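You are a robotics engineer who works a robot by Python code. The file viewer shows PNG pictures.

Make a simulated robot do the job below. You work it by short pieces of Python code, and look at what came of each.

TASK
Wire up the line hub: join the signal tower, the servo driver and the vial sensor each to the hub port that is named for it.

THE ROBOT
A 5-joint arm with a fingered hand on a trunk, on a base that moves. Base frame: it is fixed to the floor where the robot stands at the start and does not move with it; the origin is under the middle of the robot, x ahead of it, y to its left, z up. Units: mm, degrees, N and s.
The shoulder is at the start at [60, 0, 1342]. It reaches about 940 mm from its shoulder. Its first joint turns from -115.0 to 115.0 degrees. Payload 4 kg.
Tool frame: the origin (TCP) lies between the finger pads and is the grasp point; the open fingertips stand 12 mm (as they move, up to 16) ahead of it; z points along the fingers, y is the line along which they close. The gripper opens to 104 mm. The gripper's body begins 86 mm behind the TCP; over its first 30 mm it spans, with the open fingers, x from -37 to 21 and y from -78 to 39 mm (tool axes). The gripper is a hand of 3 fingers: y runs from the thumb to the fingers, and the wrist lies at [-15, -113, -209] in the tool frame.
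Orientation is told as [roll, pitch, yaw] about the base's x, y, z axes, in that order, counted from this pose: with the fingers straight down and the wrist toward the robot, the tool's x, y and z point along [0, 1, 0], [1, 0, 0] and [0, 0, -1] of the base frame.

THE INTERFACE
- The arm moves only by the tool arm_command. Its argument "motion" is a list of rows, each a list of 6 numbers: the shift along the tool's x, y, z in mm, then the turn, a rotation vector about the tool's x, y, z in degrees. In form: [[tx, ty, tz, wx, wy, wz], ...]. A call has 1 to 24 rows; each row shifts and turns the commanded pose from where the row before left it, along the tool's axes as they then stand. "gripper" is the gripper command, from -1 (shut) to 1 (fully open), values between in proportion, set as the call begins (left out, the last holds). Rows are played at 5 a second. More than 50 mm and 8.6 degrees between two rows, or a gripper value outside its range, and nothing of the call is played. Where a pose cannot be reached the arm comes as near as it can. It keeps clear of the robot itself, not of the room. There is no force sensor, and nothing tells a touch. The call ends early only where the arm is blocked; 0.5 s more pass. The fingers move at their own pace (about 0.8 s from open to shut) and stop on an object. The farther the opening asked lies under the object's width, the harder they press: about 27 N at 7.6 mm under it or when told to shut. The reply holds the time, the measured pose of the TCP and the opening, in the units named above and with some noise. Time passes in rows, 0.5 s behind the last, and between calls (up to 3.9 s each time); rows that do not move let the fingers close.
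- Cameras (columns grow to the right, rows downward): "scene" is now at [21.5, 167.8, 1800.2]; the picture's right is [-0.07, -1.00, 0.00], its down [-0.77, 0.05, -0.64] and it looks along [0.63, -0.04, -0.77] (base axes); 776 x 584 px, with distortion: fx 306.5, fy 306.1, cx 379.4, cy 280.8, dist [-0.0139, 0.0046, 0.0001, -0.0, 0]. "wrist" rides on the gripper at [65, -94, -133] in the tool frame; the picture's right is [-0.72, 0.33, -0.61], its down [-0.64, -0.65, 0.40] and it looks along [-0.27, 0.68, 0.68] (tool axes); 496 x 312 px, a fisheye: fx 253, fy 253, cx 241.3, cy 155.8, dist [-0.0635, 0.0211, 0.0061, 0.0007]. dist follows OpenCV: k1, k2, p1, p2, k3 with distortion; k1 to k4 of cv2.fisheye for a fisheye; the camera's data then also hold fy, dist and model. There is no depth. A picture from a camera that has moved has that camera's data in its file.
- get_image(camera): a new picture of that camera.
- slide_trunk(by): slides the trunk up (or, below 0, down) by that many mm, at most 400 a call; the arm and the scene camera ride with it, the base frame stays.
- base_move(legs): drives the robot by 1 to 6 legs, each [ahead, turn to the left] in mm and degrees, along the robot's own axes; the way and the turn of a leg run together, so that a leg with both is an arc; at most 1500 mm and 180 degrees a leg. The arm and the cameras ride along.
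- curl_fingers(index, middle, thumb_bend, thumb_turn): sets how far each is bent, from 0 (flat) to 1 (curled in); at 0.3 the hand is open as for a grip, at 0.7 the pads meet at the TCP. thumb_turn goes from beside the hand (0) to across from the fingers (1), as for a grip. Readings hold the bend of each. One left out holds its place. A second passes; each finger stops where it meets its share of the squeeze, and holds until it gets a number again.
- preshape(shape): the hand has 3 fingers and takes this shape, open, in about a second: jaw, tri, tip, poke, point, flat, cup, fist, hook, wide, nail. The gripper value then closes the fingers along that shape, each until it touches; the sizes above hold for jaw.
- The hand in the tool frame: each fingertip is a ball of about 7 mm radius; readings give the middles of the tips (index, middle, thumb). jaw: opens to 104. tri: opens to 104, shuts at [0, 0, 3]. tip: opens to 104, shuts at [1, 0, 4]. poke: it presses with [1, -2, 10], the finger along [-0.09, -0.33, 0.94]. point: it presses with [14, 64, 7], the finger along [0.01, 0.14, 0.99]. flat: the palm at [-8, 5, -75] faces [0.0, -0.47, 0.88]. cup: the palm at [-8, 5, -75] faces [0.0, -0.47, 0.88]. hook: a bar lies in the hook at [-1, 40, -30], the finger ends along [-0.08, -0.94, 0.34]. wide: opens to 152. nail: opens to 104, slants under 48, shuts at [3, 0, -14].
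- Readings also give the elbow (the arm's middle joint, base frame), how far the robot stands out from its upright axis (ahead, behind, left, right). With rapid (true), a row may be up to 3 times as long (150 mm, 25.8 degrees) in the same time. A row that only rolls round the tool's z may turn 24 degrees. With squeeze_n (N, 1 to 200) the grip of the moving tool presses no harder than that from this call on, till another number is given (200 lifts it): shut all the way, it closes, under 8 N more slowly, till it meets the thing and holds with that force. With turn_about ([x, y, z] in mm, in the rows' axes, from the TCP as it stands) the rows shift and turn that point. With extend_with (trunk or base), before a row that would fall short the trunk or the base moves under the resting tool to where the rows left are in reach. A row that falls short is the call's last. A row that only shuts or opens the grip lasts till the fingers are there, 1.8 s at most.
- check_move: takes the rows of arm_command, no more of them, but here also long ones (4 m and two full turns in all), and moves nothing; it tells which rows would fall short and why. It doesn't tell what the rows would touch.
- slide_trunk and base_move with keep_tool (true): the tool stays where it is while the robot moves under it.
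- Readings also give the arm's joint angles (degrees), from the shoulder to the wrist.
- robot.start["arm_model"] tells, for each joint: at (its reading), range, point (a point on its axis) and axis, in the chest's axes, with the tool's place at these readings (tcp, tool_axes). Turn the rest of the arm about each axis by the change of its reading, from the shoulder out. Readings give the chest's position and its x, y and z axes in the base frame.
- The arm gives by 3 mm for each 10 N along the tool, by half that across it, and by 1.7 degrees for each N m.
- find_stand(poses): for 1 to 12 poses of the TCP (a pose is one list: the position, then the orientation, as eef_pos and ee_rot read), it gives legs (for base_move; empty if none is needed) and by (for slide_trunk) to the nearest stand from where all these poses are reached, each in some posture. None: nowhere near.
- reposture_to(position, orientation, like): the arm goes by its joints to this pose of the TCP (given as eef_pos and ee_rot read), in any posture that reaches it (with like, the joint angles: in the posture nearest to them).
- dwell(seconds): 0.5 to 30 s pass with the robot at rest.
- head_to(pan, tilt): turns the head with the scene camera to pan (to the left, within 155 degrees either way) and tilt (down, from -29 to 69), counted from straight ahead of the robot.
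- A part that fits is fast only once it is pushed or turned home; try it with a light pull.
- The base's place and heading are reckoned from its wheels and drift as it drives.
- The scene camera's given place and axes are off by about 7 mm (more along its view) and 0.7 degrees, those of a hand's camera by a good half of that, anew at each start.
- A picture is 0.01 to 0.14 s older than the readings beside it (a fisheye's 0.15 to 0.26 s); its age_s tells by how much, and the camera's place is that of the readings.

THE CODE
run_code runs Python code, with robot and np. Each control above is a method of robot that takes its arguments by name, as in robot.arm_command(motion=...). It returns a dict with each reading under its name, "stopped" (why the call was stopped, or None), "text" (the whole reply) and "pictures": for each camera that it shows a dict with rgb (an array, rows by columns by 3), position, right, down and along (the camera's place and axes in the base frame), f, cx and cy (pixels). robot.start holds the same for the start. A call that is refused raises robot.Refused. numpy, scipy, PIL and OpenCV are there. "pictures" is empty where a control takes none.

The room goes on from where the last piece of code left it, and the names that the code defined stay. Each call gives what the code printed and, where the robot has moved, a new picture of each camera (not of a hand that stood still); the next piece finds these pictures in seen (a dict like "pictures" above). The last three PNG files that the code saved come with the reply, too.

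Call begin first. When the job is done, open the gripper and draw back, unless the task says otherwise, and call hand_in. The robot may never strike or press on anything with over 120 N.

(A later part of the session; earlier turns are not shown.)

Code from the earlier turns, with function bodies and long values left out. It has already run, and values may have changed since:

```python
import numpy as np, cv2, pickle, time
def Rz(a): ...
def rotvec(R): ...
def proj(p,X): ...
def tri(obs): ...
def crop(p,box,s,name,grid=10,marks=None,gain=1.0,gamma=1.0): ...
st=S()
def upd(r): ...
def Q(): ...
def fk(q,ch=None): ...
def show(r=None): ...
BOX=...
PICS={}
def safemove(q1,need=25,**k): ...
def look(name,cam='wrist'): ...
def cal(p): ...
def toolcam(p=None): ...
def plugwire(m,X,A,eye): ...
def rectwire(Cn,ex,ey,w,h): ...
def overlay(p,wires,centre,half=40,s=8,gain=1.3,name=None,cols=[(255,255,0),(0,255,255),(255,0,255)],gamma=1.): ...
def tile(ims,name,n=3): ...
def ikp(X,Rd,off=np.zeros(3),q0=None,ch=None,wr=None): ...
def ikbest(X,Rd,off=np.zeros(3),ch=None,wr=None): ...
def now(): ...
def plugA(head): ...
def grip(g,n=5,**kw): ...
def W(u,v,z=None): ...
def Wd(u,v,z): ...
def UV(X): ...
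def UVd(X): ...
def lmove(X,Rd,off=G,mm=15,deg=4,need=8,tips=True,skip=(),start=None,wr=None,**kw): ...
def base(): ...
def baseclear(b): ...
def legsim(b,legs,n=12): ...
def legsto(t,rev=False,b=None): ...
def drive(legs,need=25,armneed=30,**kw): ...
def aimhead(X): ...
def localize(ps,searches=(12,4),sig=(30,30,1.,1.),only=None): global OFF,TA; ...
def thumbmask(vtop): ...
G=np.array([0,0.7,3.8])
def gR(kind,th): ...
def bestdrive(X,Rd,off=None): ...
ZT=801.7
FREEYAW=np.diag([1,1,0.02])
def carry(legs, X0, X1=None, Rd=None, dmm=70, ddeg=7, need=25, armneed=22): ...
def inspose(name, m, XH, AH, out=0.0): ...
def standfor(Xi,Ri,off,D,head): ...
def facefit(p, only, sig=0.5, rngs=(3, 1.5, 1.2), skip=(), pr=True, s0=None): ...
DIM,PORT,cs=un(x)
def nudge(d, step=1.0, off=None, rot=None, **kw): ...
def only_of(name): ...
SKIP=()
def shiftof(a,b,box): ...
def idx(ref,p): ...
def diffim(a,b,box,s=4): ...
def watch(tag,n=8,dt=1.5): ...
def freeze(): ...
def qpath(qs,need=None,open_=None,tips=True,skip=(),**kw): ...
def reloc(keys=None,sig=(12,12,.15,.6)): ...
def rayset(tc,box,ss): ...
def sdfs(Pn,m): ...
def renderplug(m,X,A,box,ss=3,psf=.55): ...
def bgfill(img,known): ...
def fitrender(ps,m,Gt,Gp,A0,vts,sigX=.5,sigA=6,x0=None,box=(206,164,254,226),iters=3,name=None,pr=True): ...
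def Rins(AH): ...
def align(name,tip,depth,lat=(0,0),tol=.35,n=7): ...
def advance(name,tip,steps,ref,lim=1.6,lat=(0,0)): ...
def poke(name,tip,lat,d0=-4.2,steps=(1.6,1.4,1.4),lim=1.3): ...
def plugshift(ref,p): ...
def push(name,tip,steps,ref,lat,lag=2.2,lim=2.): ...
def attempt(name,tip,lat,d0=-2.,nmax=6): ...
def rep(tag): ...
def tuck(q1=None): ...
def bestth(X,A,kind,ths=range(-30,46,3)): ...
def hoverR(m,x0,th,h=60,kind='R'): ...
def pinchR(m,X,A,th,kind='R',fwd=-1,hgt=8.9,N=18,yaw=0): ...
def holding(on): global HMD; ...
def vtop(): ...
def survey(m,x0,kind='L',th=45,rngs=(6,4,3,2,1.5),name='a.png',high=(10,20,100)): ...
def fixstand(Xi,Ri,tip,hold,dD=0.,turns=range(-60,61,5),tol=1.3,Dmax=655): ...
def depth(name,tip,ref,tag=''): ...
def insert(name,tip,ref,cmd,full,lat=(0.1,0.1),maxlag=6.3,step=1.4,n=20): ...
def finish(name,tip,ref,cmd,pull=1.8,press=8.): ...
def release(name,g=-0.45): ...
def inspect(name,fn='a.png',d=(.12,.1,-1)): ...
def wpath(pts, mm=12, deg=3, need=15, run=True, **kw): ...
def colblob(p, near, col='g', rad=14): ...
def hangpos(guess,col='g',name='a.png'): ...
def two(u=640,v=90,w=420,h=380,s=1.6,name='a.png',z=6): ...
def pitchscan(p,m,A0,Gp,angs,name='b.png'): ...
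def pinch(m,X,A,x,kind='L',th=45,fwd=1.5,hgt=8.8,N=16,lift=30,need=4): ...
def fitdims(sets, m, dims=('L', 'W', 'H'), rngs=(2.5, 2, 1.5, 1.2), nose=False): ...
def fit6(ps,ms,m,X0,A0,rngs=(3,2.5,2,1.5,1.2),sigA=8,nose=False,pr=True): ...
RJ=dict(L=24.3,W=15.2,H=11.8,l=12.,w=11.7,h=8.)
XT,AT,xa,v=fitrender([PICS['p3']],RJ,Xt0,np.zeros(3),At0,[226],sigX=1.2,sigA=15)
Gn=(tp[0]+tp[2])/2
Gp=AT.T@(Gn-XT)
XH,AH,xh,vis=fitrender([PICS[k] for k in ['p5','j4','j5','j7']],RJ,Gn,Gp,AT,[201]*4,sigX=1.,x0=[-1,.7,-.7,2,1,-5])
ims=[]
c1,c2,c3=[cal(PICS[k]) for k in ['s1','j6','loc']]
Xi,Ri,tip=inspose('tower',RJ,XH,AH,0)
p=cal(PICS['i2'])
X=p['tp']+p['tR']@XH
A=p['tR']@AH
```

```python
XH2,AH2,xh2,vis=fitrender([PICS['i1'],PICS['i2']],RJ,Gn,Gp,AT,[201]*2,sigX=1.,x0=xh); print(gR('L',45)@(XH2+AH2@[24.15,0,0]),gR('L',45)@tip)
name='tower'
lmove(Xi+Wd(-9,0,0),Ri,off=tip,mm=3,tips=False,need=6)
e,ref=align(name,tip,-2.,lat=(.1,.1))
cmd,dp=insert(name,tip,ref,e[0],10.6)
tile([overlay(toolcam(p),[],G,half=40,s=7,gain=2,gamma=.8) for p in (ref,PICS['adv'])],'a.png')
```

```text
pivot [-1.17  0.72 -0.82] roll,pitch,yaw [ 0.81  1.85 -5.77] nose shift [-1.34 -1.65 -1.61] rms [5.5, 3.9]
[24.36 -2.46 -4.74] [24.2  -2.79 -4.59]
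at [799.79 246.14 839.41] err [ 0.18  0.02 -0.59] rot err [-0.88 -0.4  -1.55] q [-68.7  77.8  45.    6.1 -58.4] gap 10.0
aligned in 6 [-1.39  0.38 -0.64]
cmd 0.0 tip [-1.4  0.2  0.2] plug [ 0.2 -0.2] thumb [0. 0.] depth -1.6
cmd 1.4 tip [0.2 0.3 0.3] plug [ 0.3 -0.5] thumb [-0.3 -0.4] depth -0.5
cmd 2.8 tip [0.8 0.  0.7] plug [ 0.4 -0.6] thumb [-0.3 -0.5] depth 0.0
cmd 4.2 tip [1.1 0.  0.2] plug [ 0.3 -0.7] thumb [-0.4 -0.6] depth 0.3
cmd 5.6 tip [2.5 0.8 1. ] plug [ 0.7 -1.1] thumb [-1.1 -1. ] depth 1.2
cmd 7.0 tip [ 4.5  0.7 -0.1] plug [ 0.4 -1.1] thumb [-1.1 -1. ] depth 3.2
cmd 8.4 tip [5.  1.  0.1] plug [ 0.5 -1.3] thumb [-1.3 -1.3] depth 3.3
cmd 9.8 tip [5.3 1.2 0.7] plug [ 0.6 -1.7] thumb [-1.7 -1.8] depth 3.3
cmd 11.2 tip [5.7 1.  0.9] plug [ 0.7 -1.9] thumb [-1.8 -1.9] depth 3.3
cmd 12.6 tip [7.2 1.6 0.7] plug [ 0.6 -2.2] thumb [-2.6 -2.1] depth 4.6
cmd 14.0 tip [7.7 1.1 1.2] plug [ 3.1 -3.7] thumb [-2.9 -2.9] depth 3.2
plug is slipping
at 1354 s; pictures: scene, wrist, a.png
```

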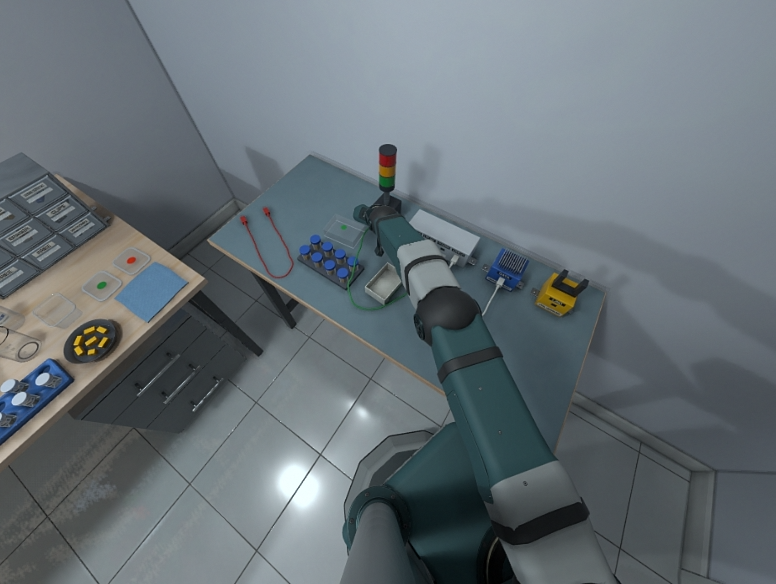

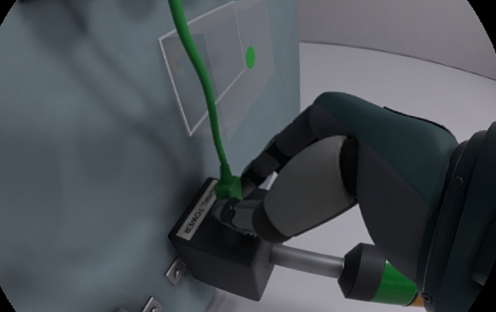

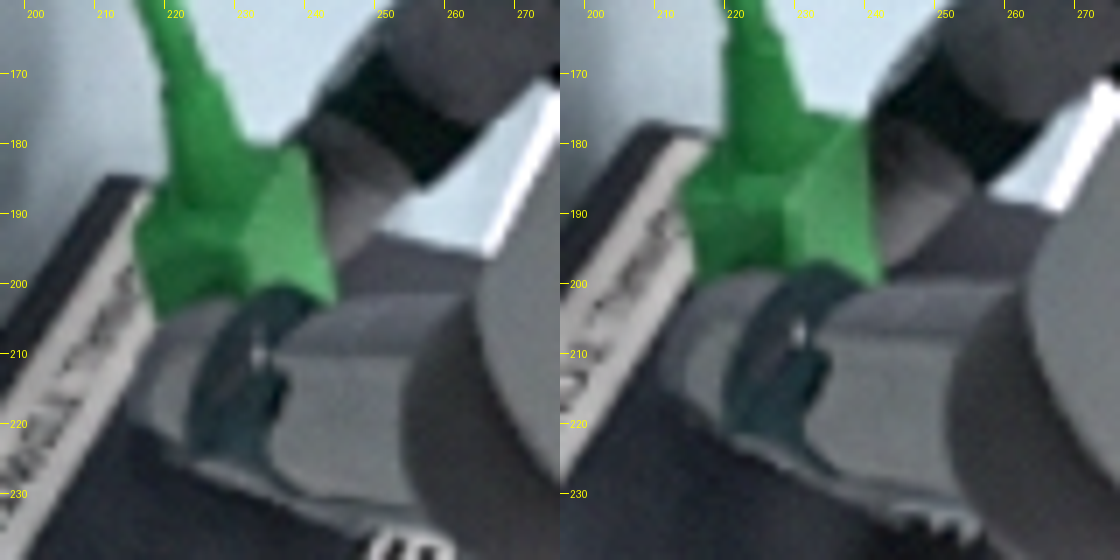

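```python
src_='''
def plugnow(name,m,key=None,pr=True,sigX=2.5,vt=None,vis=None):
    # the plug's pose against the socket, from the shaded-model fit; continues from the last fit
    global XL,AL
    p=cal(look('adv') if key is None else PICS[key]); x,ob=facefit(p,only_of(name),pr=False,sig=.45,skip=SKIP)
    tb=shiftof(REF0,p,(226,206,250,224)); vt=vt or 201+(0 if np.isnan(tb[1]) else tb[1])
    Gq=np.array([-6.,0,0]); XL,AL,xx,v=fitrender([p],m,XL+AL@Gq,Gq,AL,[vt],sigX=np.array([.6,.6,.6])*sigX,sigA=7,pr=False,box=(202,158,254,226))
    X=UV(p['tp']+p['tR']@XL)-x-[PORT[name][0],PORT[name][1],840.]; A=plugA(0).T@p['tR']@AL; t=X+A@[m['L']/2+m['l'],0,0]; r=X+A@[-m['L']/2,0,0]
    e=UV(p['tp']+p['tR']@tip)-x-[PORT[name][0],PORT[name][1],840.]
    if pr: print('nose',np.round(t,1),'rear',np.round(r,1),'rpy',np.round(rotvec(A),1),'hand',np.round(e,1),'thumb',np.round(tb,1),'gap',st.r['finger_gap'])
    if vis is not None: vis+=v
    return t,r,rotvec(A),e
'''
open('lib39.py','w').write(src_); exec(src_)
REF0=ref; PICS['ref']=ref; XL,AL=XH,AH; V=[]
plugnow(name,RJ,'ref',vis=V)
for i in range(3): plugnow(name,RJ,'adv',vis=V if i==2 else None)
plugnow(name,RJ,vis=V)
tile(V,'a.png',n=1); print(st.r['fingertips'])
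```

```text
nose [-1.6  0.   0.9] rear [-37.8   1.2  -1.6] rpy [-2.2 -3.8 -2. ] hand [-1.   0.5 -0.8] thumb [0. 0.] gap 9.6
nose [4.4 0.3 0.1] rear [-31.8   3.8  -0.8] rpy [ 2.1 -1.5 -5.5] hand [7.7 1.1 1.2] thumb [-2.9 -2.9] gap 9.6
nose [ 4.1  0.3 -0.4] rear [-32.   4.  -1.] rpy [ 1.8 -1.  -5.8] hand [7.7 1.1 1.2] thumb [-2.9 -2.9] gap 9.6
nose [ 4.   0.2 -0.4] rear [-32.1   3.9  -0.9] rpy [ 1.8 -1.  -5.8] hand [7.7 1.1 1.2] thumb [-2.9 -2.9] gap 9.6
nose [ 4.  -0.1 -0.2] rear [-32.1   3.8  -0.9] rpy [ 1.6 -1.3 -6.2] hand [7.8 1.  1.1] thumb [-2.9 -2.9] gap 9.6
[[1.2, 11.3, 4.0], [-9.3, -7.5, -57.1], [5.6, -13.9, 2.2]]
at 1355 s; pictures: scene, wrist, a.png
```

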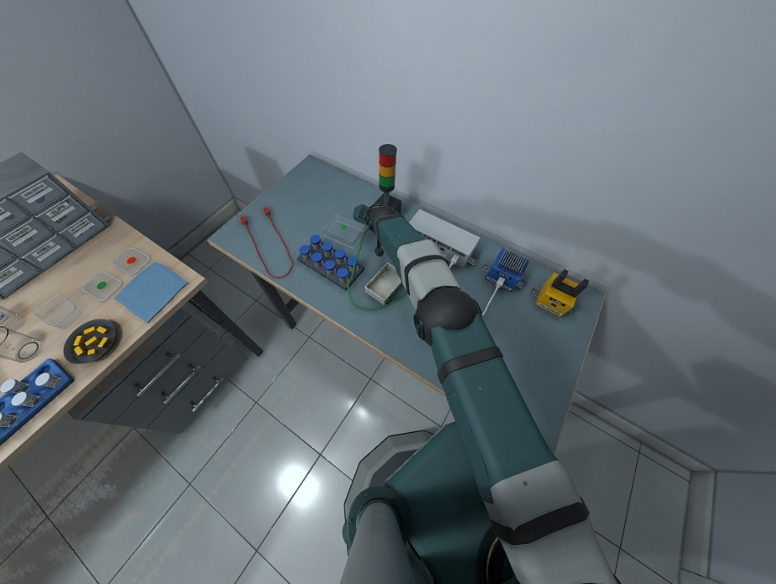

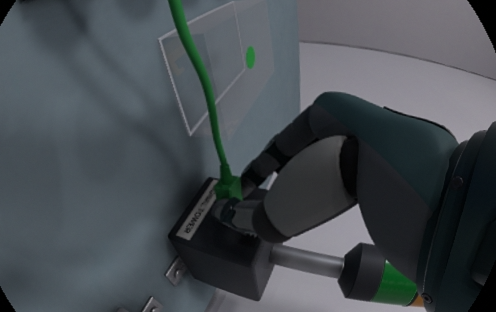

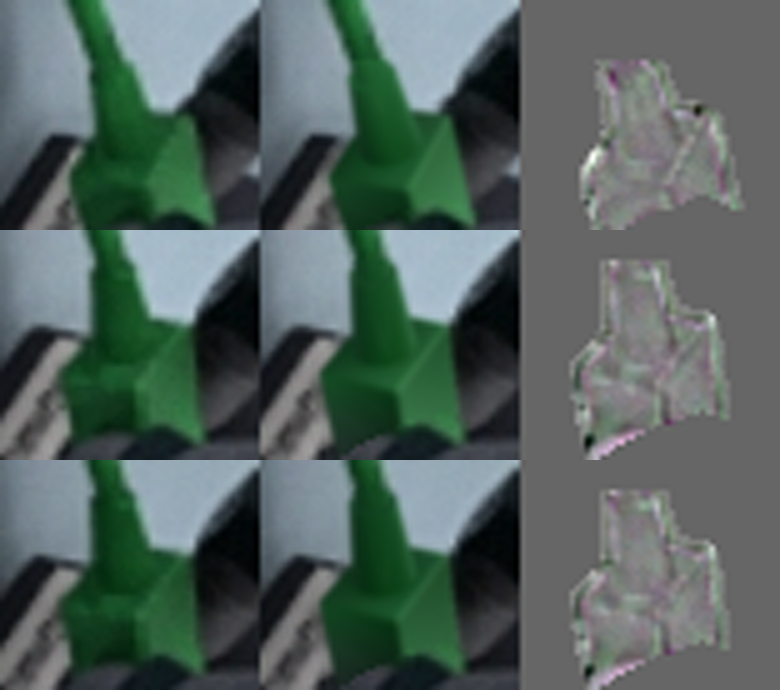

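```python
nudge([-2.5,-1.2,0],.7,tip); cmd-=2.5; plugnow(name,RJ)
for i in range(4):
    nudge([0,-1.2,0],.6,tip); t,r,a,e=plugnow(name,RJ)
    if r[1]<.7: break
print(cmd)
```

```text
nose [ 4.2 -0.4  0.3] rear [-31.9   3.5  -0.7] rpy [ 3.2 -1.7 -6.1] hand [7.5 0.7 1.1] thumb [-2.5 -2.8] gap 9.6
nose [ 3.6 -0.7  0.7] rear [-32.5   2.9  -0.7] rpy [ 3.5 -2.4 -5.6] hand [ 6.3 -0.3  1.2] thumb [-1.9 -2.8] gap 9.9
nose [ 3.7 -0.5  0.6] rear [-32.4   2.6  -0.9] rpy [ 4.1 -2.5 -4.8] hand [ 6.4 -0.9  1. ] thumb [-1.6 -2.7] gap 9.9
nose [ 3.8 -1.   1. ] rear [-32.3   2.3  -0.8] rpy [ 4.5 -2.9 -5.1] hand [ 6.4 -1.2  1.1] thumb [-1.4 -2.8] gap 9.9
nose [ 4.3 -0.7  0.5] rear [-31.8   2.1  -1.3] rpy [ 4.5 -2.9 -4.3] hand [ 6.7 -1.7  0.8] thumb [-1.2 -2.7] gap 10.0
11.509544060170267
at 1360 s; pictures: scene, wrist
```

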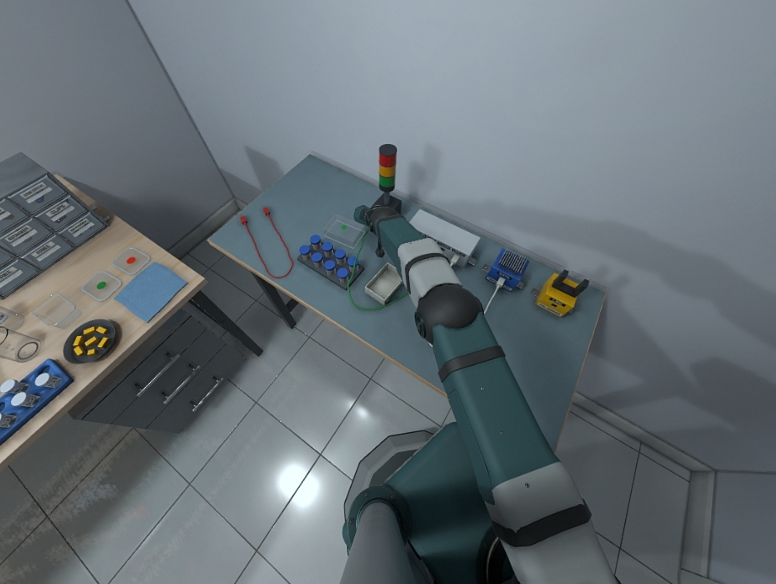

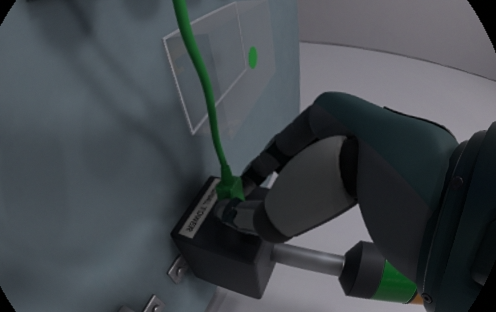

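```python
nudge([-3.5,0.8,0],.7,tip); cmd-=3.5; plugnow(name,RJ)
nudge([0,0,0.5],.5,tip,rot=[-4,-1.8,2.8]); plugnow(name,RJ); print(st.r['fingertips'],UVd(rotvec(now()[1]@Ri.T)))
```

```text
nose [ 4.  -0.6  0.4] rear [-32.3   0.3  -0.7] rpy [ 2.3 -1.7 -1.3] hand [ 5.8 -2.5  0.8] thumb [-0.3 -2. ] gap 10.0
nose [ 4.1 -0.9  0.7] rear [-32.2  -0.8  -0.4] rpy [ 0.4 -1.7 -0.2] hand [ 5.9 -2.1  2. ] thumb [-0.6 -2. ] gap 9.8
[[1.0, 12.2, 5.3], [-9.3, -7.5, -57.1], [4.1, -12.9, 1.5]] [-4.3  -2.82  1.04]
at 1364 s; pictures: scene, wrist
```

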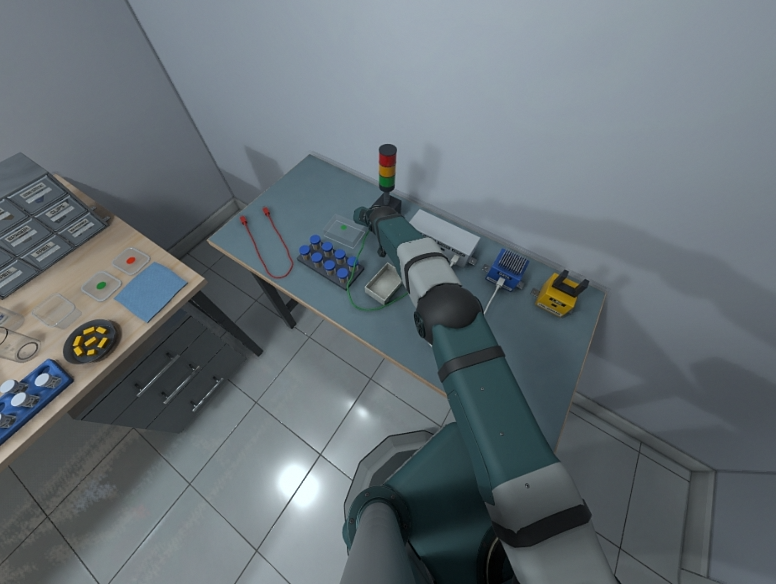

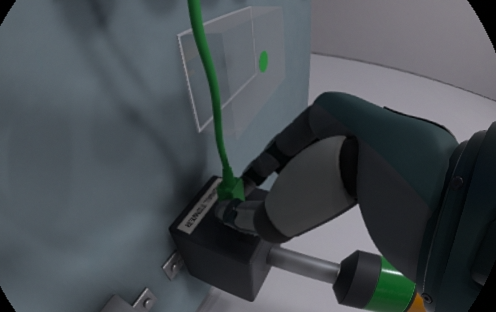

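```python
src_='''
def push2(name,m,cmd,n=12,step=1.3,maxlag=6.5,aim=(-.3,0),full=11.3):
    t,r,a,e=plugnow(name,m,pr=False); stall=0; best=t[0]
    for i in range(n):
        lag=cmd-e[0]; c=np.clip((np.array(aim)-(r[1:] if t[0]>1.5 else t[1:]))*.6,-1,1); s=step if lag<maxlag else 0.
        rot=[float(np.clip(-a[0]*.4,-1.5,1.5)),-.3*float(np.clip(a[0]*.4,-1.5,1.5)),float(np.clip(a[0]*.3,-1.1,1.1))] if abs(a[0])>2 and t[0]>1.5 else None
        nudge([s,c[0],c[1]],.7,tip,rot=rot); cmd+=s; print('cmd %.1f'%cmd,end=' '); t,r,a,e=plugnow(name,m)
        stall=stall+1 if (t[0]<best+.35 and cmd-e[0]>maxlag-1.3) else 0; best=max(best,t[0])
        if stall>=3 or (t[0]>full-.6 and stall>=1): break
        if e[0]-t[0]>7.5: print('fingers slid forward'); break
    return cmd,t
'''
open('lib40.py','w').write(src_); exec(src_)
cmd,t=push2(name,RJ,cmd)
overlay(toolcam(PICS['adv']),[],G,half=40,s=7,gain=2,gamma=.8,name='a.png')
```

```text
cmd 9.3 nose [ 4.1 -1.4  1.1] rear [-32.2  -0.6  -0.4] rpy [ 0.4 -2.4 -1.4] hand [ 6.4 -1.7  1.9] thumb [-0.7 -2.1] gap 9.7
cmd 10.6 nose [ 4.7 -0.9  1. ] rear [-31.6   0.3  -0.7] rpy [ 0.3 -2.6 -1.8] hand [ 7.  -1.2  1.9] thumb [-1.3 -2.4] gap 9.7
cmd 11.9 nose [ 5.  -0.8  0.7] rear [-31.3   0.4  -0.8] rpy [ 0.3 -2.3 -1.9] hand [ 7.5 -1.2  1.9] thumb [-1.3 -2.6] gap 9.7
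cmd 13.2 nose [ 4.7 -1.   0.9] rear [-31.6  -0.1  -0.2] rpy [ 0.3 -1.6 -1.5] hand [ 7.4 -1.6  2.5] thumb [-1.4 -2.7] gap 9.7
cmd 14.5 nose [ 5.4 -0.3  0.5] rear [-30.9   0.3   0.2] rpy [-0.3 -0.5 -1. ] hand [ 8.5 -1.1  2.6] thumb [-1.5 -3. ] gap 9.7
cmd 15.8 nose [ 5.7 -0.2  0.3] rear [-30.6  -0.1   0.5] rpy [-1.1  0.3 -0.2] hand [ 9.1 -1.5  3. ] thumb [-1.6 -3.2] gap 9.7
cmd 15.8 nose [ 5.9 -0.2  0.3] rear [-30.4  -0.3   0.2] rpy [-0.9 -0.1  0.1] hand [ 9.5 -1.6  2.7] thumb [-1.6 -3.2] gap 9.7
cmd 17.1 nose [ 6.1 -0.2  0.3] rear [-30.2  -0.4   0.3] rpy [-0.6  0.   0.4] hand [10.3 -1.9  2.7] thumb [-1.7 -3.6] gap 9.7
at 1373 s; pictures: scene, wrist, a.png
```

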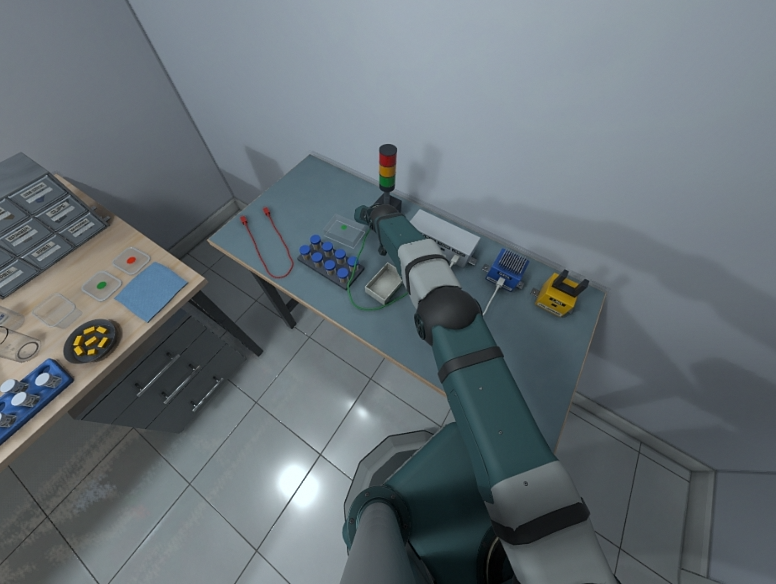

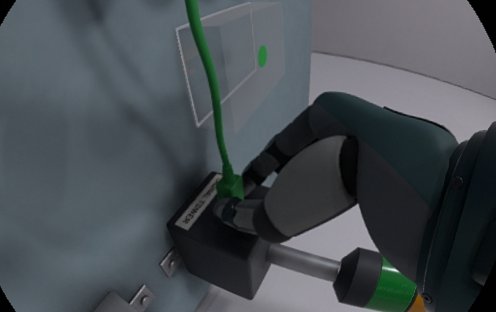

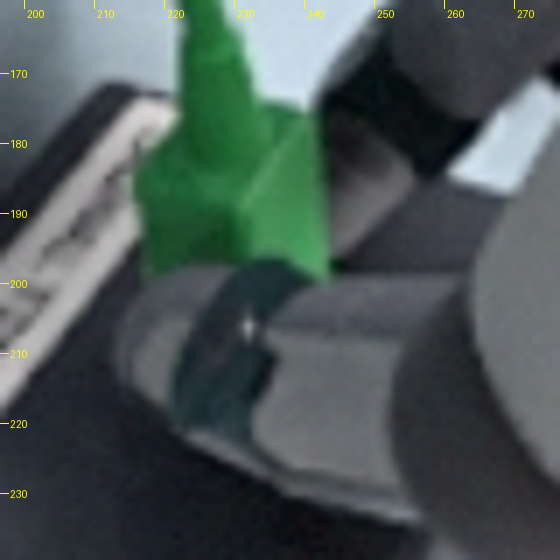

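```python
for k in range(2):
    for d in [[0,1.3,0],[0,-2.6,0],[0,1.3,1.3],[0,0,-2.6],[0,0,1.3]]:
        nudge(d,.65,tip)
    print('cmd %.1f'%cmd,end=' '); t,r,a,e=plugnow(name,RJ)
    s=max(0,min(1.5,7.2-(cmd-e[0]))); nudge([s+.01,0,0],.7,tip); cmd+=s
print('cmd %.1f'%cmd,end=' '); t,r,a,e=plugnow(name,RJ); print(st.r['fingertips'])
overlay(toolcam(PICS['adv']),[],G,half=40,s=7,gain=2,gamma=.8,name='a.png')
```

```text
cmd 17.1 nose [8.4 0.2 0.3] rear [-27.9  -0.5   0.4] rpy [-1.3  0.2  1.1] hand [12.2 -2.   2.8] thumb [-1.6 -3.4] gap 9.7
cmd 18.6 nose [9.9 0.4 0.4] rear [-26.3  -0.6   0.6] rpy [-1.2  0.2  1.5] hand [13.9 -2.   2.6] thumb [-1.6 -3.3] gap 9.7
cmd 20.1 nose [10.2  0.5  0. ] rear [-26.1  -0.3   0.2] rpy [-1.7  0.3  1.3] hand [14.2 -2.   2.6] thumb [-1.6 -3.4] gap 9.7
[[1.0, 12.2, 5.3], [-9.3, -7.5, -57.1], [5.1, -12.3, 1.9]]
at 1385 s; pictures: scene, wrist, a.png
```

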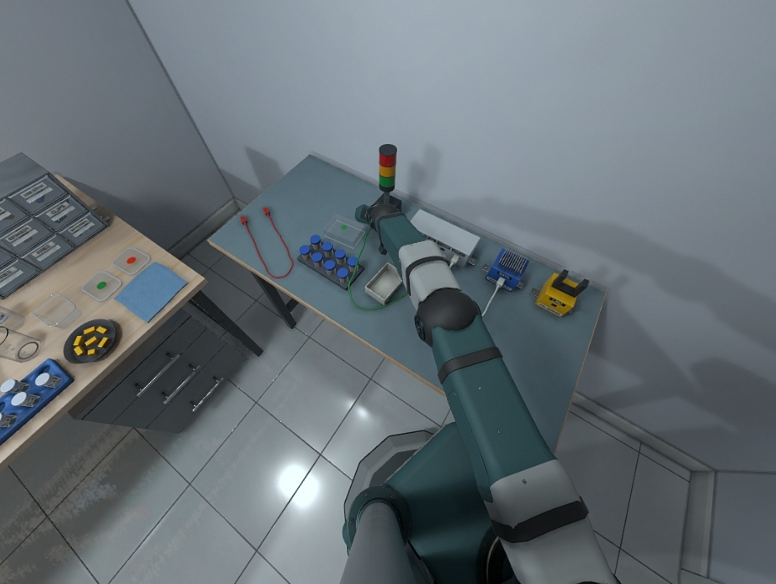

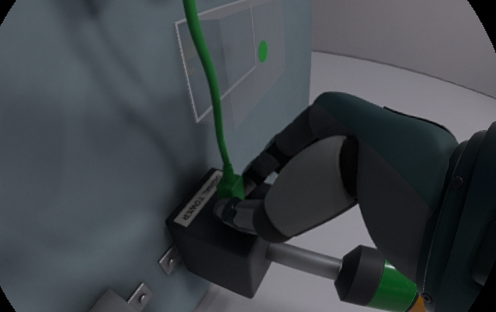

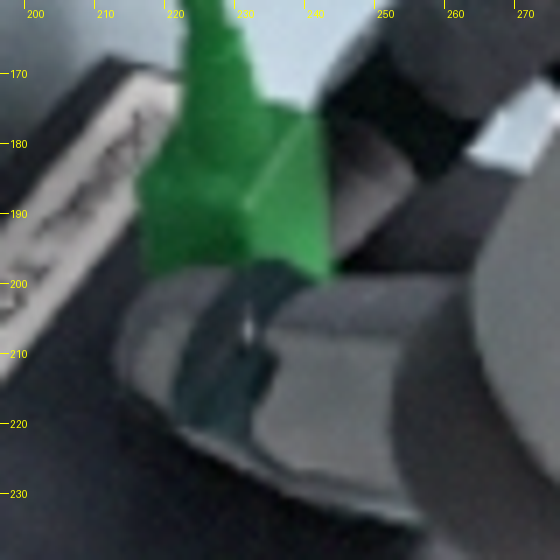

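```python
src_='''
def rock(name,m,cmd,lag=6.8,n=5,amp=1.3,aim=(-.2,.1)):
    t,r,a,e=plugnow(name,m,pr=False); best=t[0]; stall=0
    for k in range(n):
        s=max(0,min(2.5,lag-(cmd-e[0]))); c=np.clip((np.array(aim)-r[1:])*.7,-1,1); nudge([s+.01,c[0],c[1]],.7,tip); cmd+=s
        q=Q(); p,Rm=fk(q); X=p+Rm@tip; qs=[q]
        for d in [(.5,0),(1,0),(.5,0),(0,0),(-.5,0),(-1,0),(-.7,.5),(0,1),(0,.5),(0,0),(0,-.5),(0,-1),(0,-.5),(0,0)]: qs.append(ikp(X+Wd(0,d[0]*amp,d[1]*amp),Rm,tip,qs[-1])[0])
        qpath(qs); print('cmd %.1f'%cmd,end=' '); t,r,a,e=plugnow(name,m)
        stall=stall+1 if t[0]<best+.3 else 0; best=max(best,t[0])
        if stall>=2 or e[0]-t[0]>7.5: break
    return cmd,t
'''
open('lib41.py','w').write(src_); exec(src_)
cmd,t=rock(name,RJ,cmd,lag=7.2)
```

```text
cmd 21.4 nose [10.7  1.2 -0.3] rear [-25.6   0.1   0.3] rpy [-1.6  0.9  1.6] hand [14.9 -1.5  2.8] thumb [-2.  -3.6] gap 9.8
cmd 22.1 nose [10.1  1.2 -0.2] rear [-26.2  -0.1   0.3] rpy [-0.8  0.7  2.1] hand [13.9 -1.2  2.5] thumb [-2.  -2.6] gap 9.9
cmd 22.1 nose [10.1  1.3 -0.2] rear [-26.2  -0.1   0.3] rpy [-0.9  0.8  2.2] hand [13.9 -1.1  2.5] thumb [-2.1 -2.5] gap 10.0
at 1397 s; pictures: scene, wrist
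```

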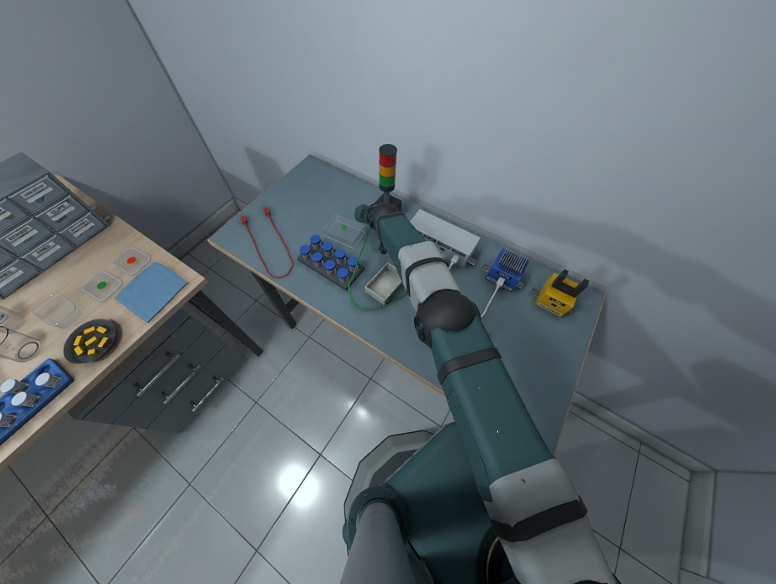

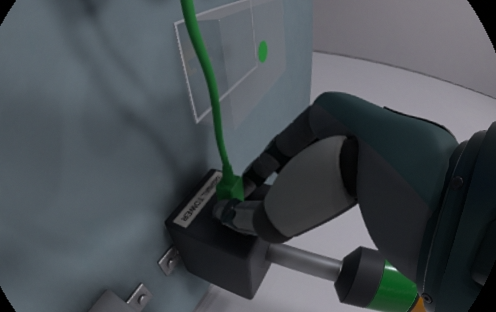

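```python
src_='''
def finish2(name,m,cmd,pull=1.8,press=6.):
    t,r,a,e=plugnow(name,m,pr=False)
    for i in range(6):
        gap=cmd-e[0]
        if gap<.8: break
        nudge([-gap,.25*gap if i<2 else 0,0],1.,tip); cmd-=gap; print('unload %.1f'%cmd,end=' '); t,r,a,e=plugnow(name,m)
    z=e[0]; nudge([z-pull-cmd,0,0],.7,tip); cmd=z-pull; print('pull %.1f'%cmd,end=' '); plugnow(name,m)
    nudge([z+press-cmd,-1.2,0],1.3,tip); print('press',end=' '); plugnow(name,m); nudge([-press+.5,1.2,0],1.3,tip); print('rest',end=' '); plugnow(name,m)
'''
open('lib42.py','w').write(src_); exec(src_)
finish2(name,RJ,cmd)
release(name)
BOX['gplug']=(772,809,237,255,45)
im=inspect(name)
```

```text
unload 14.0 nose [9.6 0.5 0.3] rear [-26.6  -0.8   0.6] rpy [-0.9  0.5  2.1] hand [13.3 -1.5  2.3] thumb [-1.6 -1.9] gap 10.4
pull 11.5 nose [ 9.1 -0.4  1. ] rear [-27.1  -1.4   0.5] rpy [-1.4 -0.8  1.5] hand [12.4 -1.7  1.7] thumb [-1.1 -1.4] gap 10.4
press nose [10.3  0.6 -0. ] rear [-26.   -0.1  -0.3] rpy [-1.  -0.4  1.2] hand [14.2 -1.1  1.8] thumb [-1.8 -2.4] gap 9.9
rest nose [10.4  0.4 -0. ] rear [-25.9  -0.1  -0.3] rpy [-1.5 -0.4  0.9] hand [14.1 -0.9  1.6] thumb [-1.7 -2.1] gap 9.9
gap 28.1 tips [[-0.2, 22.5, 4.4], [-8.2, -4.5, -48.1], [2.7, -22.4, 3.3]] None
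at [790.78 246.71 922.96] err [ 1.07 -0.12 -0.7 ] rot err [-0.  0. -0.] q [-68.2  70.8  44.5  15.5 -63.6] gap 28.7
view q [-57.35  72.91  46.51  -9.    10.54] cam [ 744.02  150.06 1022.72] dist 214 px [[50.0, 271.0]] (np.float64(29.7), 'lamp', 7)
safemove lift 20 clear 16.5
at 1419 s; pictures: scene, wrist, a.png
```

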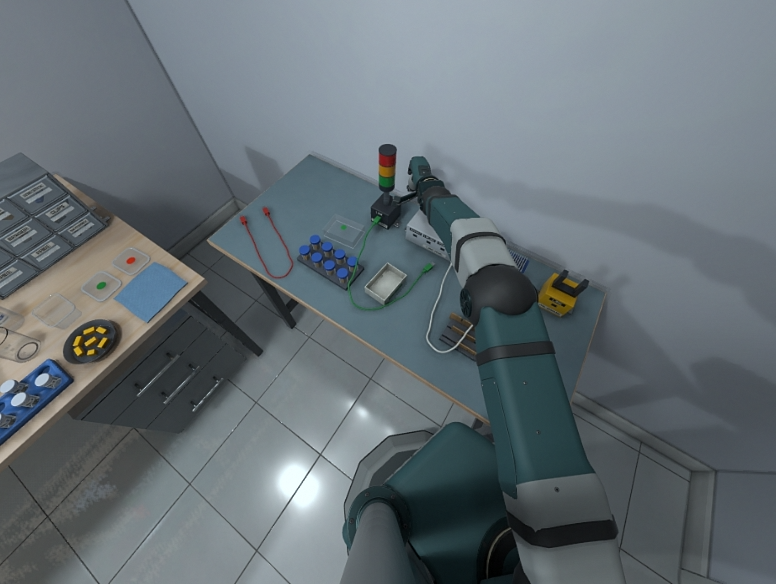

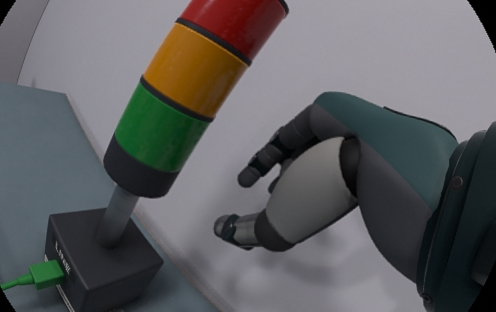

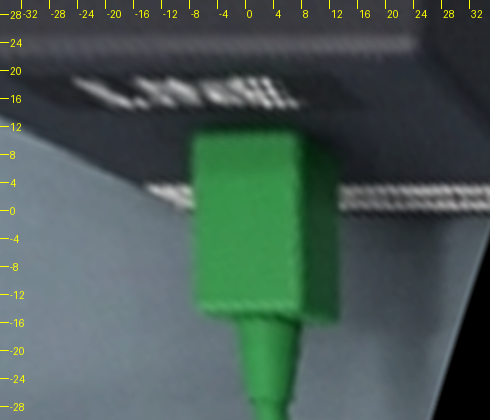

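```python
grip(-0.13)
q=ikbest(W(700,20,ZT+200),plugA(-10)@gR('L',45),G,wr=FREEYAW)[0]; print(q)
safemove(q,need=25,open_=32)
drive([[-115.,0.]])
aimhead(W(700,150))
p=cal(look('loc')); localize([p],searches=(14,4),sig=(15,15,.15,.7)); reloc(['loc']); print(base())
ps,p=two(u=650,v=130,w=420,h=380)
```

```text
gap 42.6 tips [[0.4, 29.4, 4.0], [-9.1, -3.7, -46.8], [-0.3, -30.0, 2.8]] None
[-60.63  27.48 117.1  -21.13 -57.92]
safemove lift 10 clear 27.8
legs [[-115.0, 0.0]] base clear 33 arm clear 146.6
base [  74.1  -319.19  -18.18] wanted [  68.25 -315.21  -18.08] None
localize du,dv,dz,dyaw [-0.5   0.57 -0.    0.1 ] feat [['hSENSOR.port', 'hSENSOR.lab', 'hUPLINK.port', 'hUPLINK.lab', 'hTOWER.port', 'hTOWER.lab']] res px 0.03 TA 10.08 OFF [-1.5  10.32 -0.16]
localize du,dv,dz,dyaw [ 0.07 -0.   -0.    0.04] feat [['hSENSOR.port', 'hSENSOR.lab', 'hUPLINK.port', 'hUPLINK.lab', 'hTOWER.port', 'hTOWER.lab']] res px 0.03 TA 10.12 OFF [-1.34  9.73 -0.16]
localize2 du,dv,dz,dyaw [-0.29 -0.01  0.03  0.12] sd [1.05 0.62 0.15 0.28] n [146] med [0.12] TA 10.24 OFF [-1.38  7.96 -0.13]
[  73.59 -316.39  -18.54]
at 1429 s; pictures: scene, wrist, a.png
```

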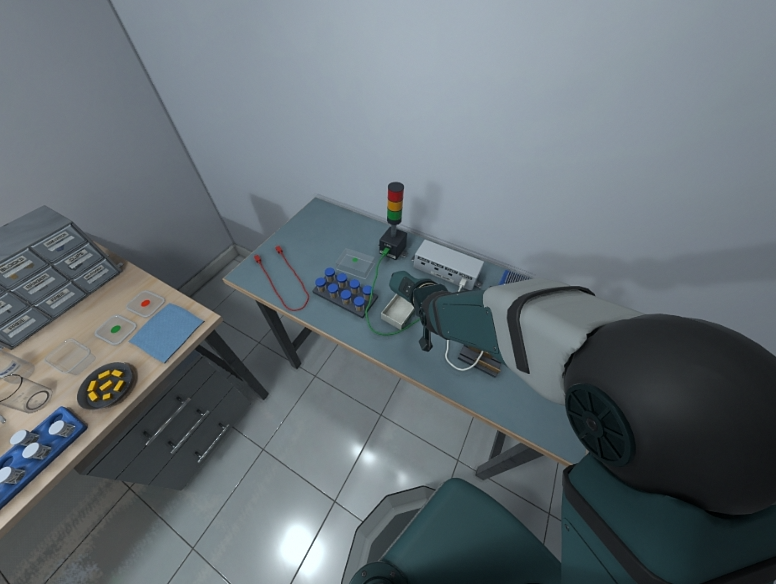

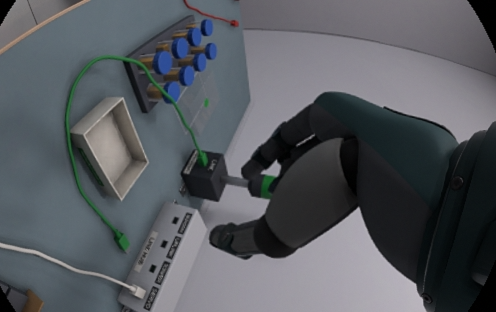

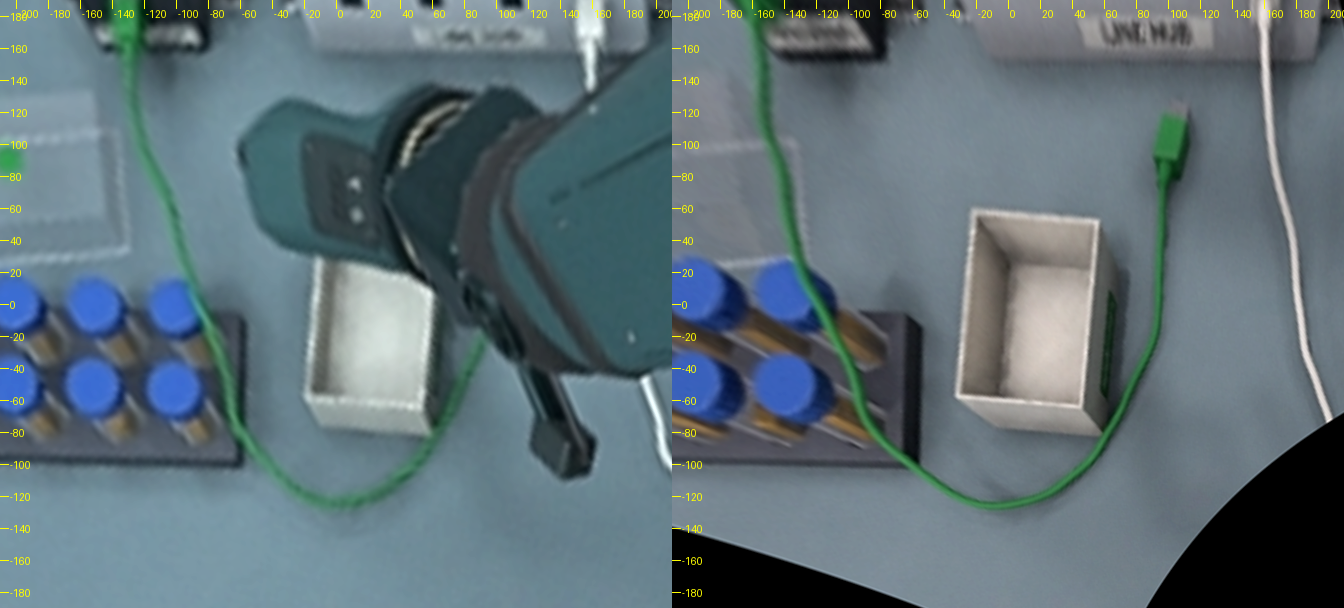

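```python
RJ=dict(L=24.8,W=15.3,H=11.8,l=12.,w=11.7,h=8.)
X1,A1,x1=survey(RJ,[750,28,-10],th=45,high=(-5,15,90))
ps=[cal(PICS[k]) for k in ['s0','s1']]
X6,A6,sh=fit6(ps,[None,thumbmask(vtop())],RJ,X1,A1)
print(bestdrive(X6,plugA(rotvec(plugA(0).T@A6)[2])@gR('L',45)))
tile([overlay(p,[plugwire(RJ,X6+s,A6,p['position'])],X6,half=26,s=8,gain=1.9) for p,s in zip(ps,sh)],'b.png')
```

```text
safemove lift 0 clear 51.8
fit u,v,head,dz [748.03  27.55 -14.24  -0.  ] n [114] med 0.19
at [747.77  28.36 837.03] err [-0.25  0.81 -0.56] rot err [-0.02 -0.13 -2.18] q [-50.7  60.8  87.1 -24.5 -58. ] gap 42.9
fit u,v,head,dz [748.62  27.58 -14.51  -0.44] n [114, 110] med 0.15
drive [ 32.17 514.5 ] rot err [-0.73 -0.66 -1.38]
at [751.19  28.24] h 3.79 roll,pitch,yaw [ -0.3   -2.1  -15.89] med 0.11 cost 57
[ 11.75 530.15]
at 1433 s; pictures: scene, wrist, a.png, b.png
```

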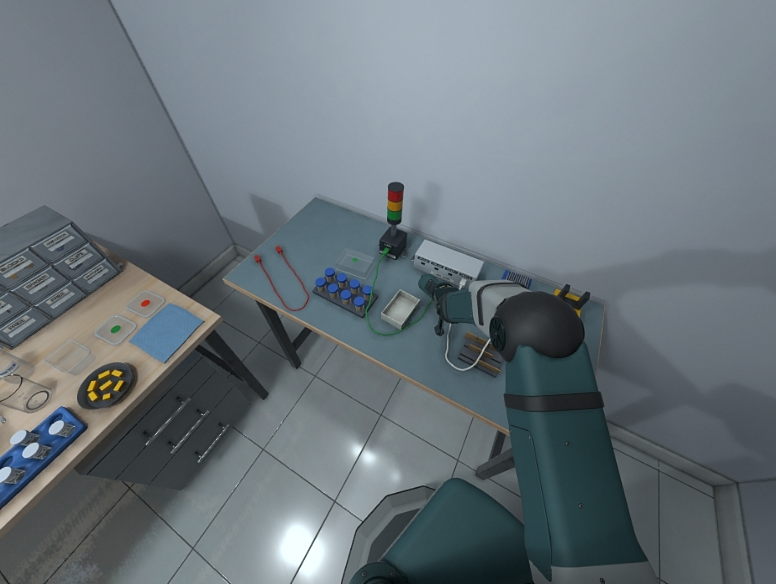

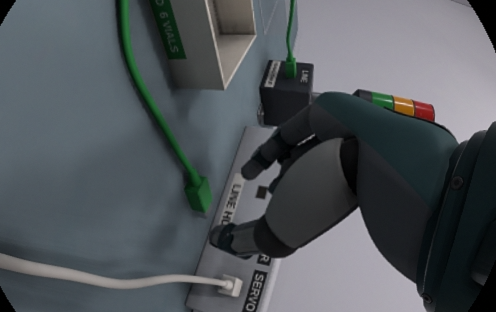

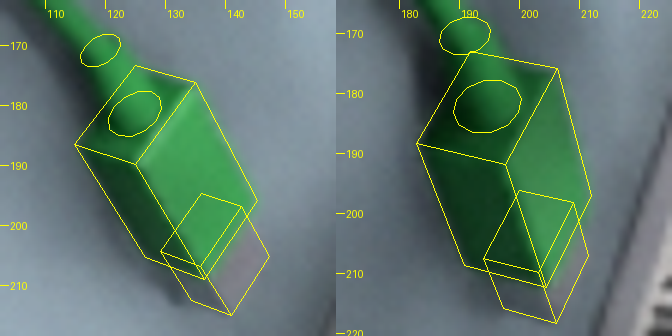

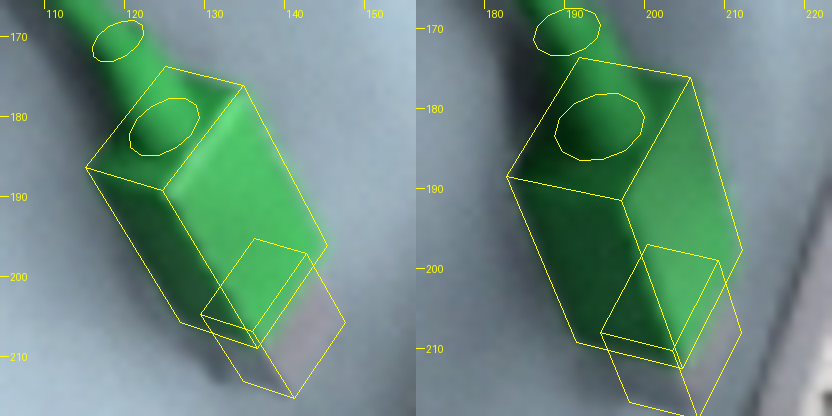

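```python
XT,AT,g=pinch(RJ,X1,A1,x1,th=45,hgt=8.6,fwd=0.3,N=20)
src_='''
def inhand(m,keys,XT,AT,name='a.png'):
    global Gn,Gp
    tp=np.array(st.r['fingertips']); Gn=(tp[0]+tp[2])/2; Gp=AT.T@(Gn-XT); print('tips',tp[0],tp[2],'grip point',Gp); Gp[1]=0
    XH,AH,xh,vis=fitrender([PICS[k] for k in keys],m,Gn,Gp,AT,[201]*len(keys),sigX=1.)
    XH,AH,xh,vis=fitrender([PICS[k] for k in keys],m,Gn,Gp,AT,[201]*len(keys),sigX=1.,x0=xh,iters=3)
    print('in hand',rotvec(gR('L',45)@AH),'tip',gR('L',45)@(XH+AH@[m['L']/2+m['l'],0,0])); tile(vis,name,n=2); return XH,AH,xh
'''
open('lib43.py','w').write(src_); exec(src_)
lmove(W(725,15,ZT+90),now()[1],off=G,wr=FREEYAW,mm=6,need=5); look('j4'); look('j5')
XH,AH,xh=inhand(RJ,['p5','p6','j4','j5'],XT,AT)
```

```text
at [750.28  28.66 811.79] err [ 1.38  1.16 -0.07] rot err [ 0.17  0.07 -0.1 ] q [-50.6  64.5  84.7 -25.8 -57.7] gap 42.9
pinch in plug axes [0.7  0.12 3.86]
pinch in plug axes [0.3  0.03 3.61]
pinch in plug axes [0.62 0.4  2.26]
gap 18.6 tips [[1.6, 14.8, 4.1], [-9.2, -4.0, -52.4], [0.2, -17.6, 3.9]] None
gap 12.5 tips [[-0.6, 12.4, 4.1], [-7.9, -3.6, -57.1], [0.0, -12.5, 1.0]] None
frozen gap 9.8 [-0.6, 12.4, 4.1] [0.0, -12.5, 1.0]
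at [747.94  28.95 840.18] err [-0.85  0.99  0.17] rot err [ 0.02 -0.02 -0.03] q [-50.7  60.4  87.2 -24.3 -57.6] gap 9.8
at [725.97  14.45 892.18] err [ 0.97 -0.55  0.48] rot err [ 0.03 -0.04  0.  ] q [-50.7  50.6  96.8 -24.1 -57.6] gap 9.8
tips [ 1.2 12.6  4.1] [  0.  -12.5   1. ] grip point [-0.7  -0.24  2.71]
pivot [-0.19  0.46  0.5 ] roll,pitch,yaw [-0.49 -1.96  2.  ] nose shift [-0.13  1.32  1.36] rms [2.6, 4.0, 7.2, 7.2]
pivot [-0.26  0.5   0.49] roll,pitch,yaw [-0.62 -1.76  2.46] nose shift [-0.21  1.55  1.26] rms [2.6, 4.0, 7.2, 7.2]
in hand [-0.78 -1.89  4.67] tip [26.19  2.63 -3.63]
at 1448 s; pictures: scene, wrist, a.png
```

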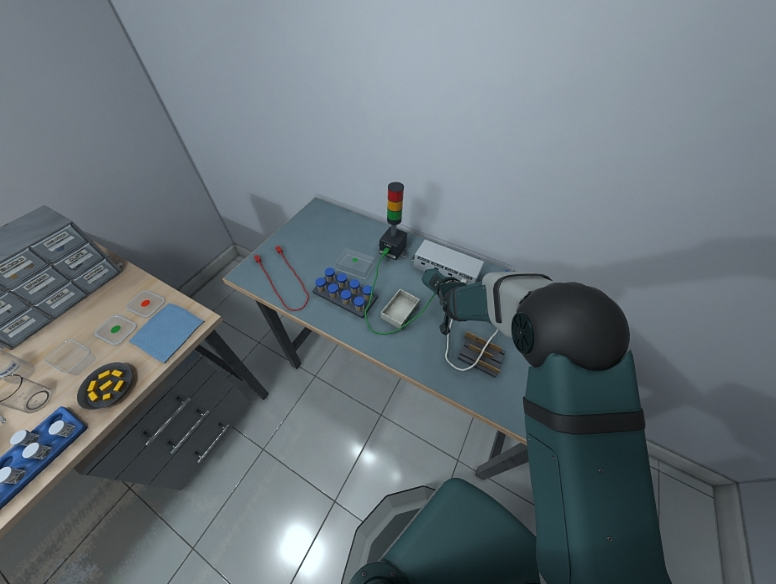

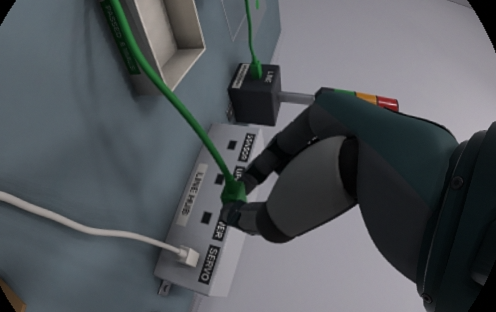

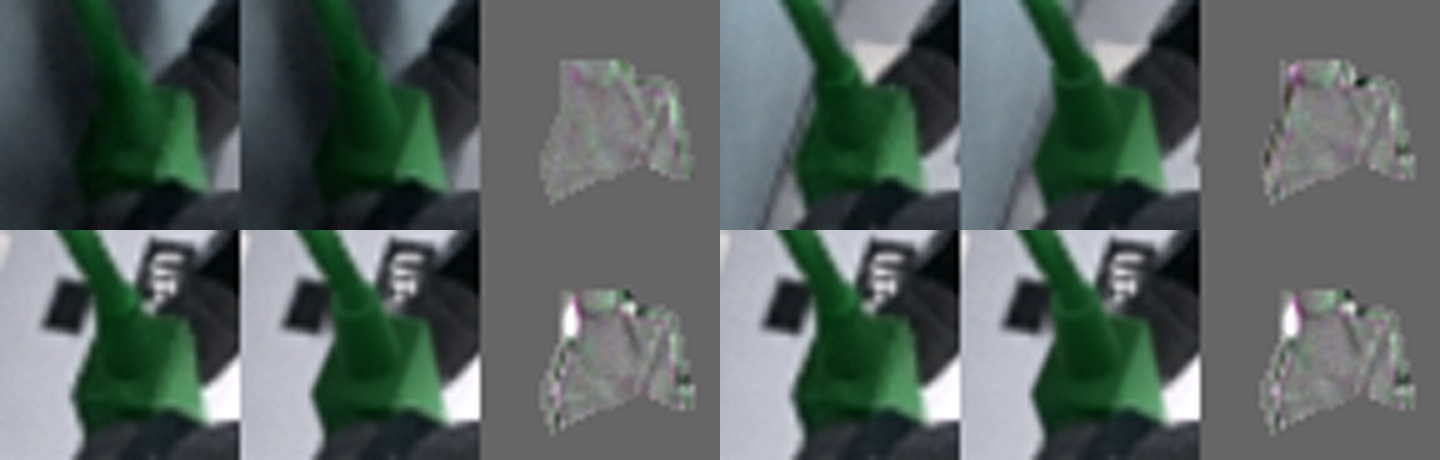

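```python
name='hTOWER'
Xi,Ri,tip=inspose(name,RJ,XH,AH,0)
Rb=Rz(1.2)@Ri
for D,h in [(630,-5),(640,-5),(620,0),(640,20),(640,-30),(640,-60)]:
    b=standfor(Xi,Rb,tip,D,h); print(D,b,round(baseclear(b)))
print(base())
t=standfor(Xi,Rb,tip,635,-10)
mid=t[:2]-55*np.array([np.cos(np.radians(-10)),np.sin(np.radians(-10))])
L=legsto(np.r_[mid,-10])+[[55.,0.]]; print(L,min(baseclear(b) for b in legsim(base(),L)))
```

```text
630 [ 147.22 -548.6    -5.  ] 72
640 [ 140.34 -555.85   -5.  ] 79
620 [ 153.86 -547.05    0.  ] 67
640 [ 144.04 -583.96   20.  ] 99
640 [ 148.86 -528.81  -30.  ] 45
640 [ 172.84 -504.83  -60.  ] 7
[  73.59 -316.39  -18.54]
[[0.0, -67.11125486123098], [221.25005808848687, 0.0], [0.0, 75.65396347852553], [55.0, 0.0]] 68.75323883082923
at 1448 s; pictures: none, as the robot has not moved
```

```python
hold=W(715,10,ZT+115)
lmove(hold,now()[1],off=G,wr=FREEYAW,mm=6,need=5)
carry(L,hold,armneed=20,ddeg=7)
aimhead(W(750,50))
look('i0'); reloc(['i0']); print(base())
Xi,Ri,tip=inspose(name,RJ,XH,AH,0); print(UVd(ikp(Xi,Ri,tip)[2]),UVd(ikp(Xi,Ri,tip,wr=FREEYAW)[2]))
```

```text
at [713.86  11.29 915.81] err [-1.14  1.29 -0.89] rot err [0.13 0.07 0.25] q [-51.   46.3 100.5 -23.5 -57.5] gap 9.8
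base clear 69 pieces 26
Traceback (most recent call last):
  File "code161", line 3, in <module>
    carry(L,hold,armneed=20,ddeg=7)
    ~~~~~^^^^^^^^^^^^^^^^^^^^^^^^^^
RuntimeError: piece 9: 0.1 [ 15.83  57.77 -69.84] (np.float64(51.1), 'hub', 0) [-111.8    82.68   12.83   66.96   23.93]
at 1449 s; pictures: scene, wrist
```

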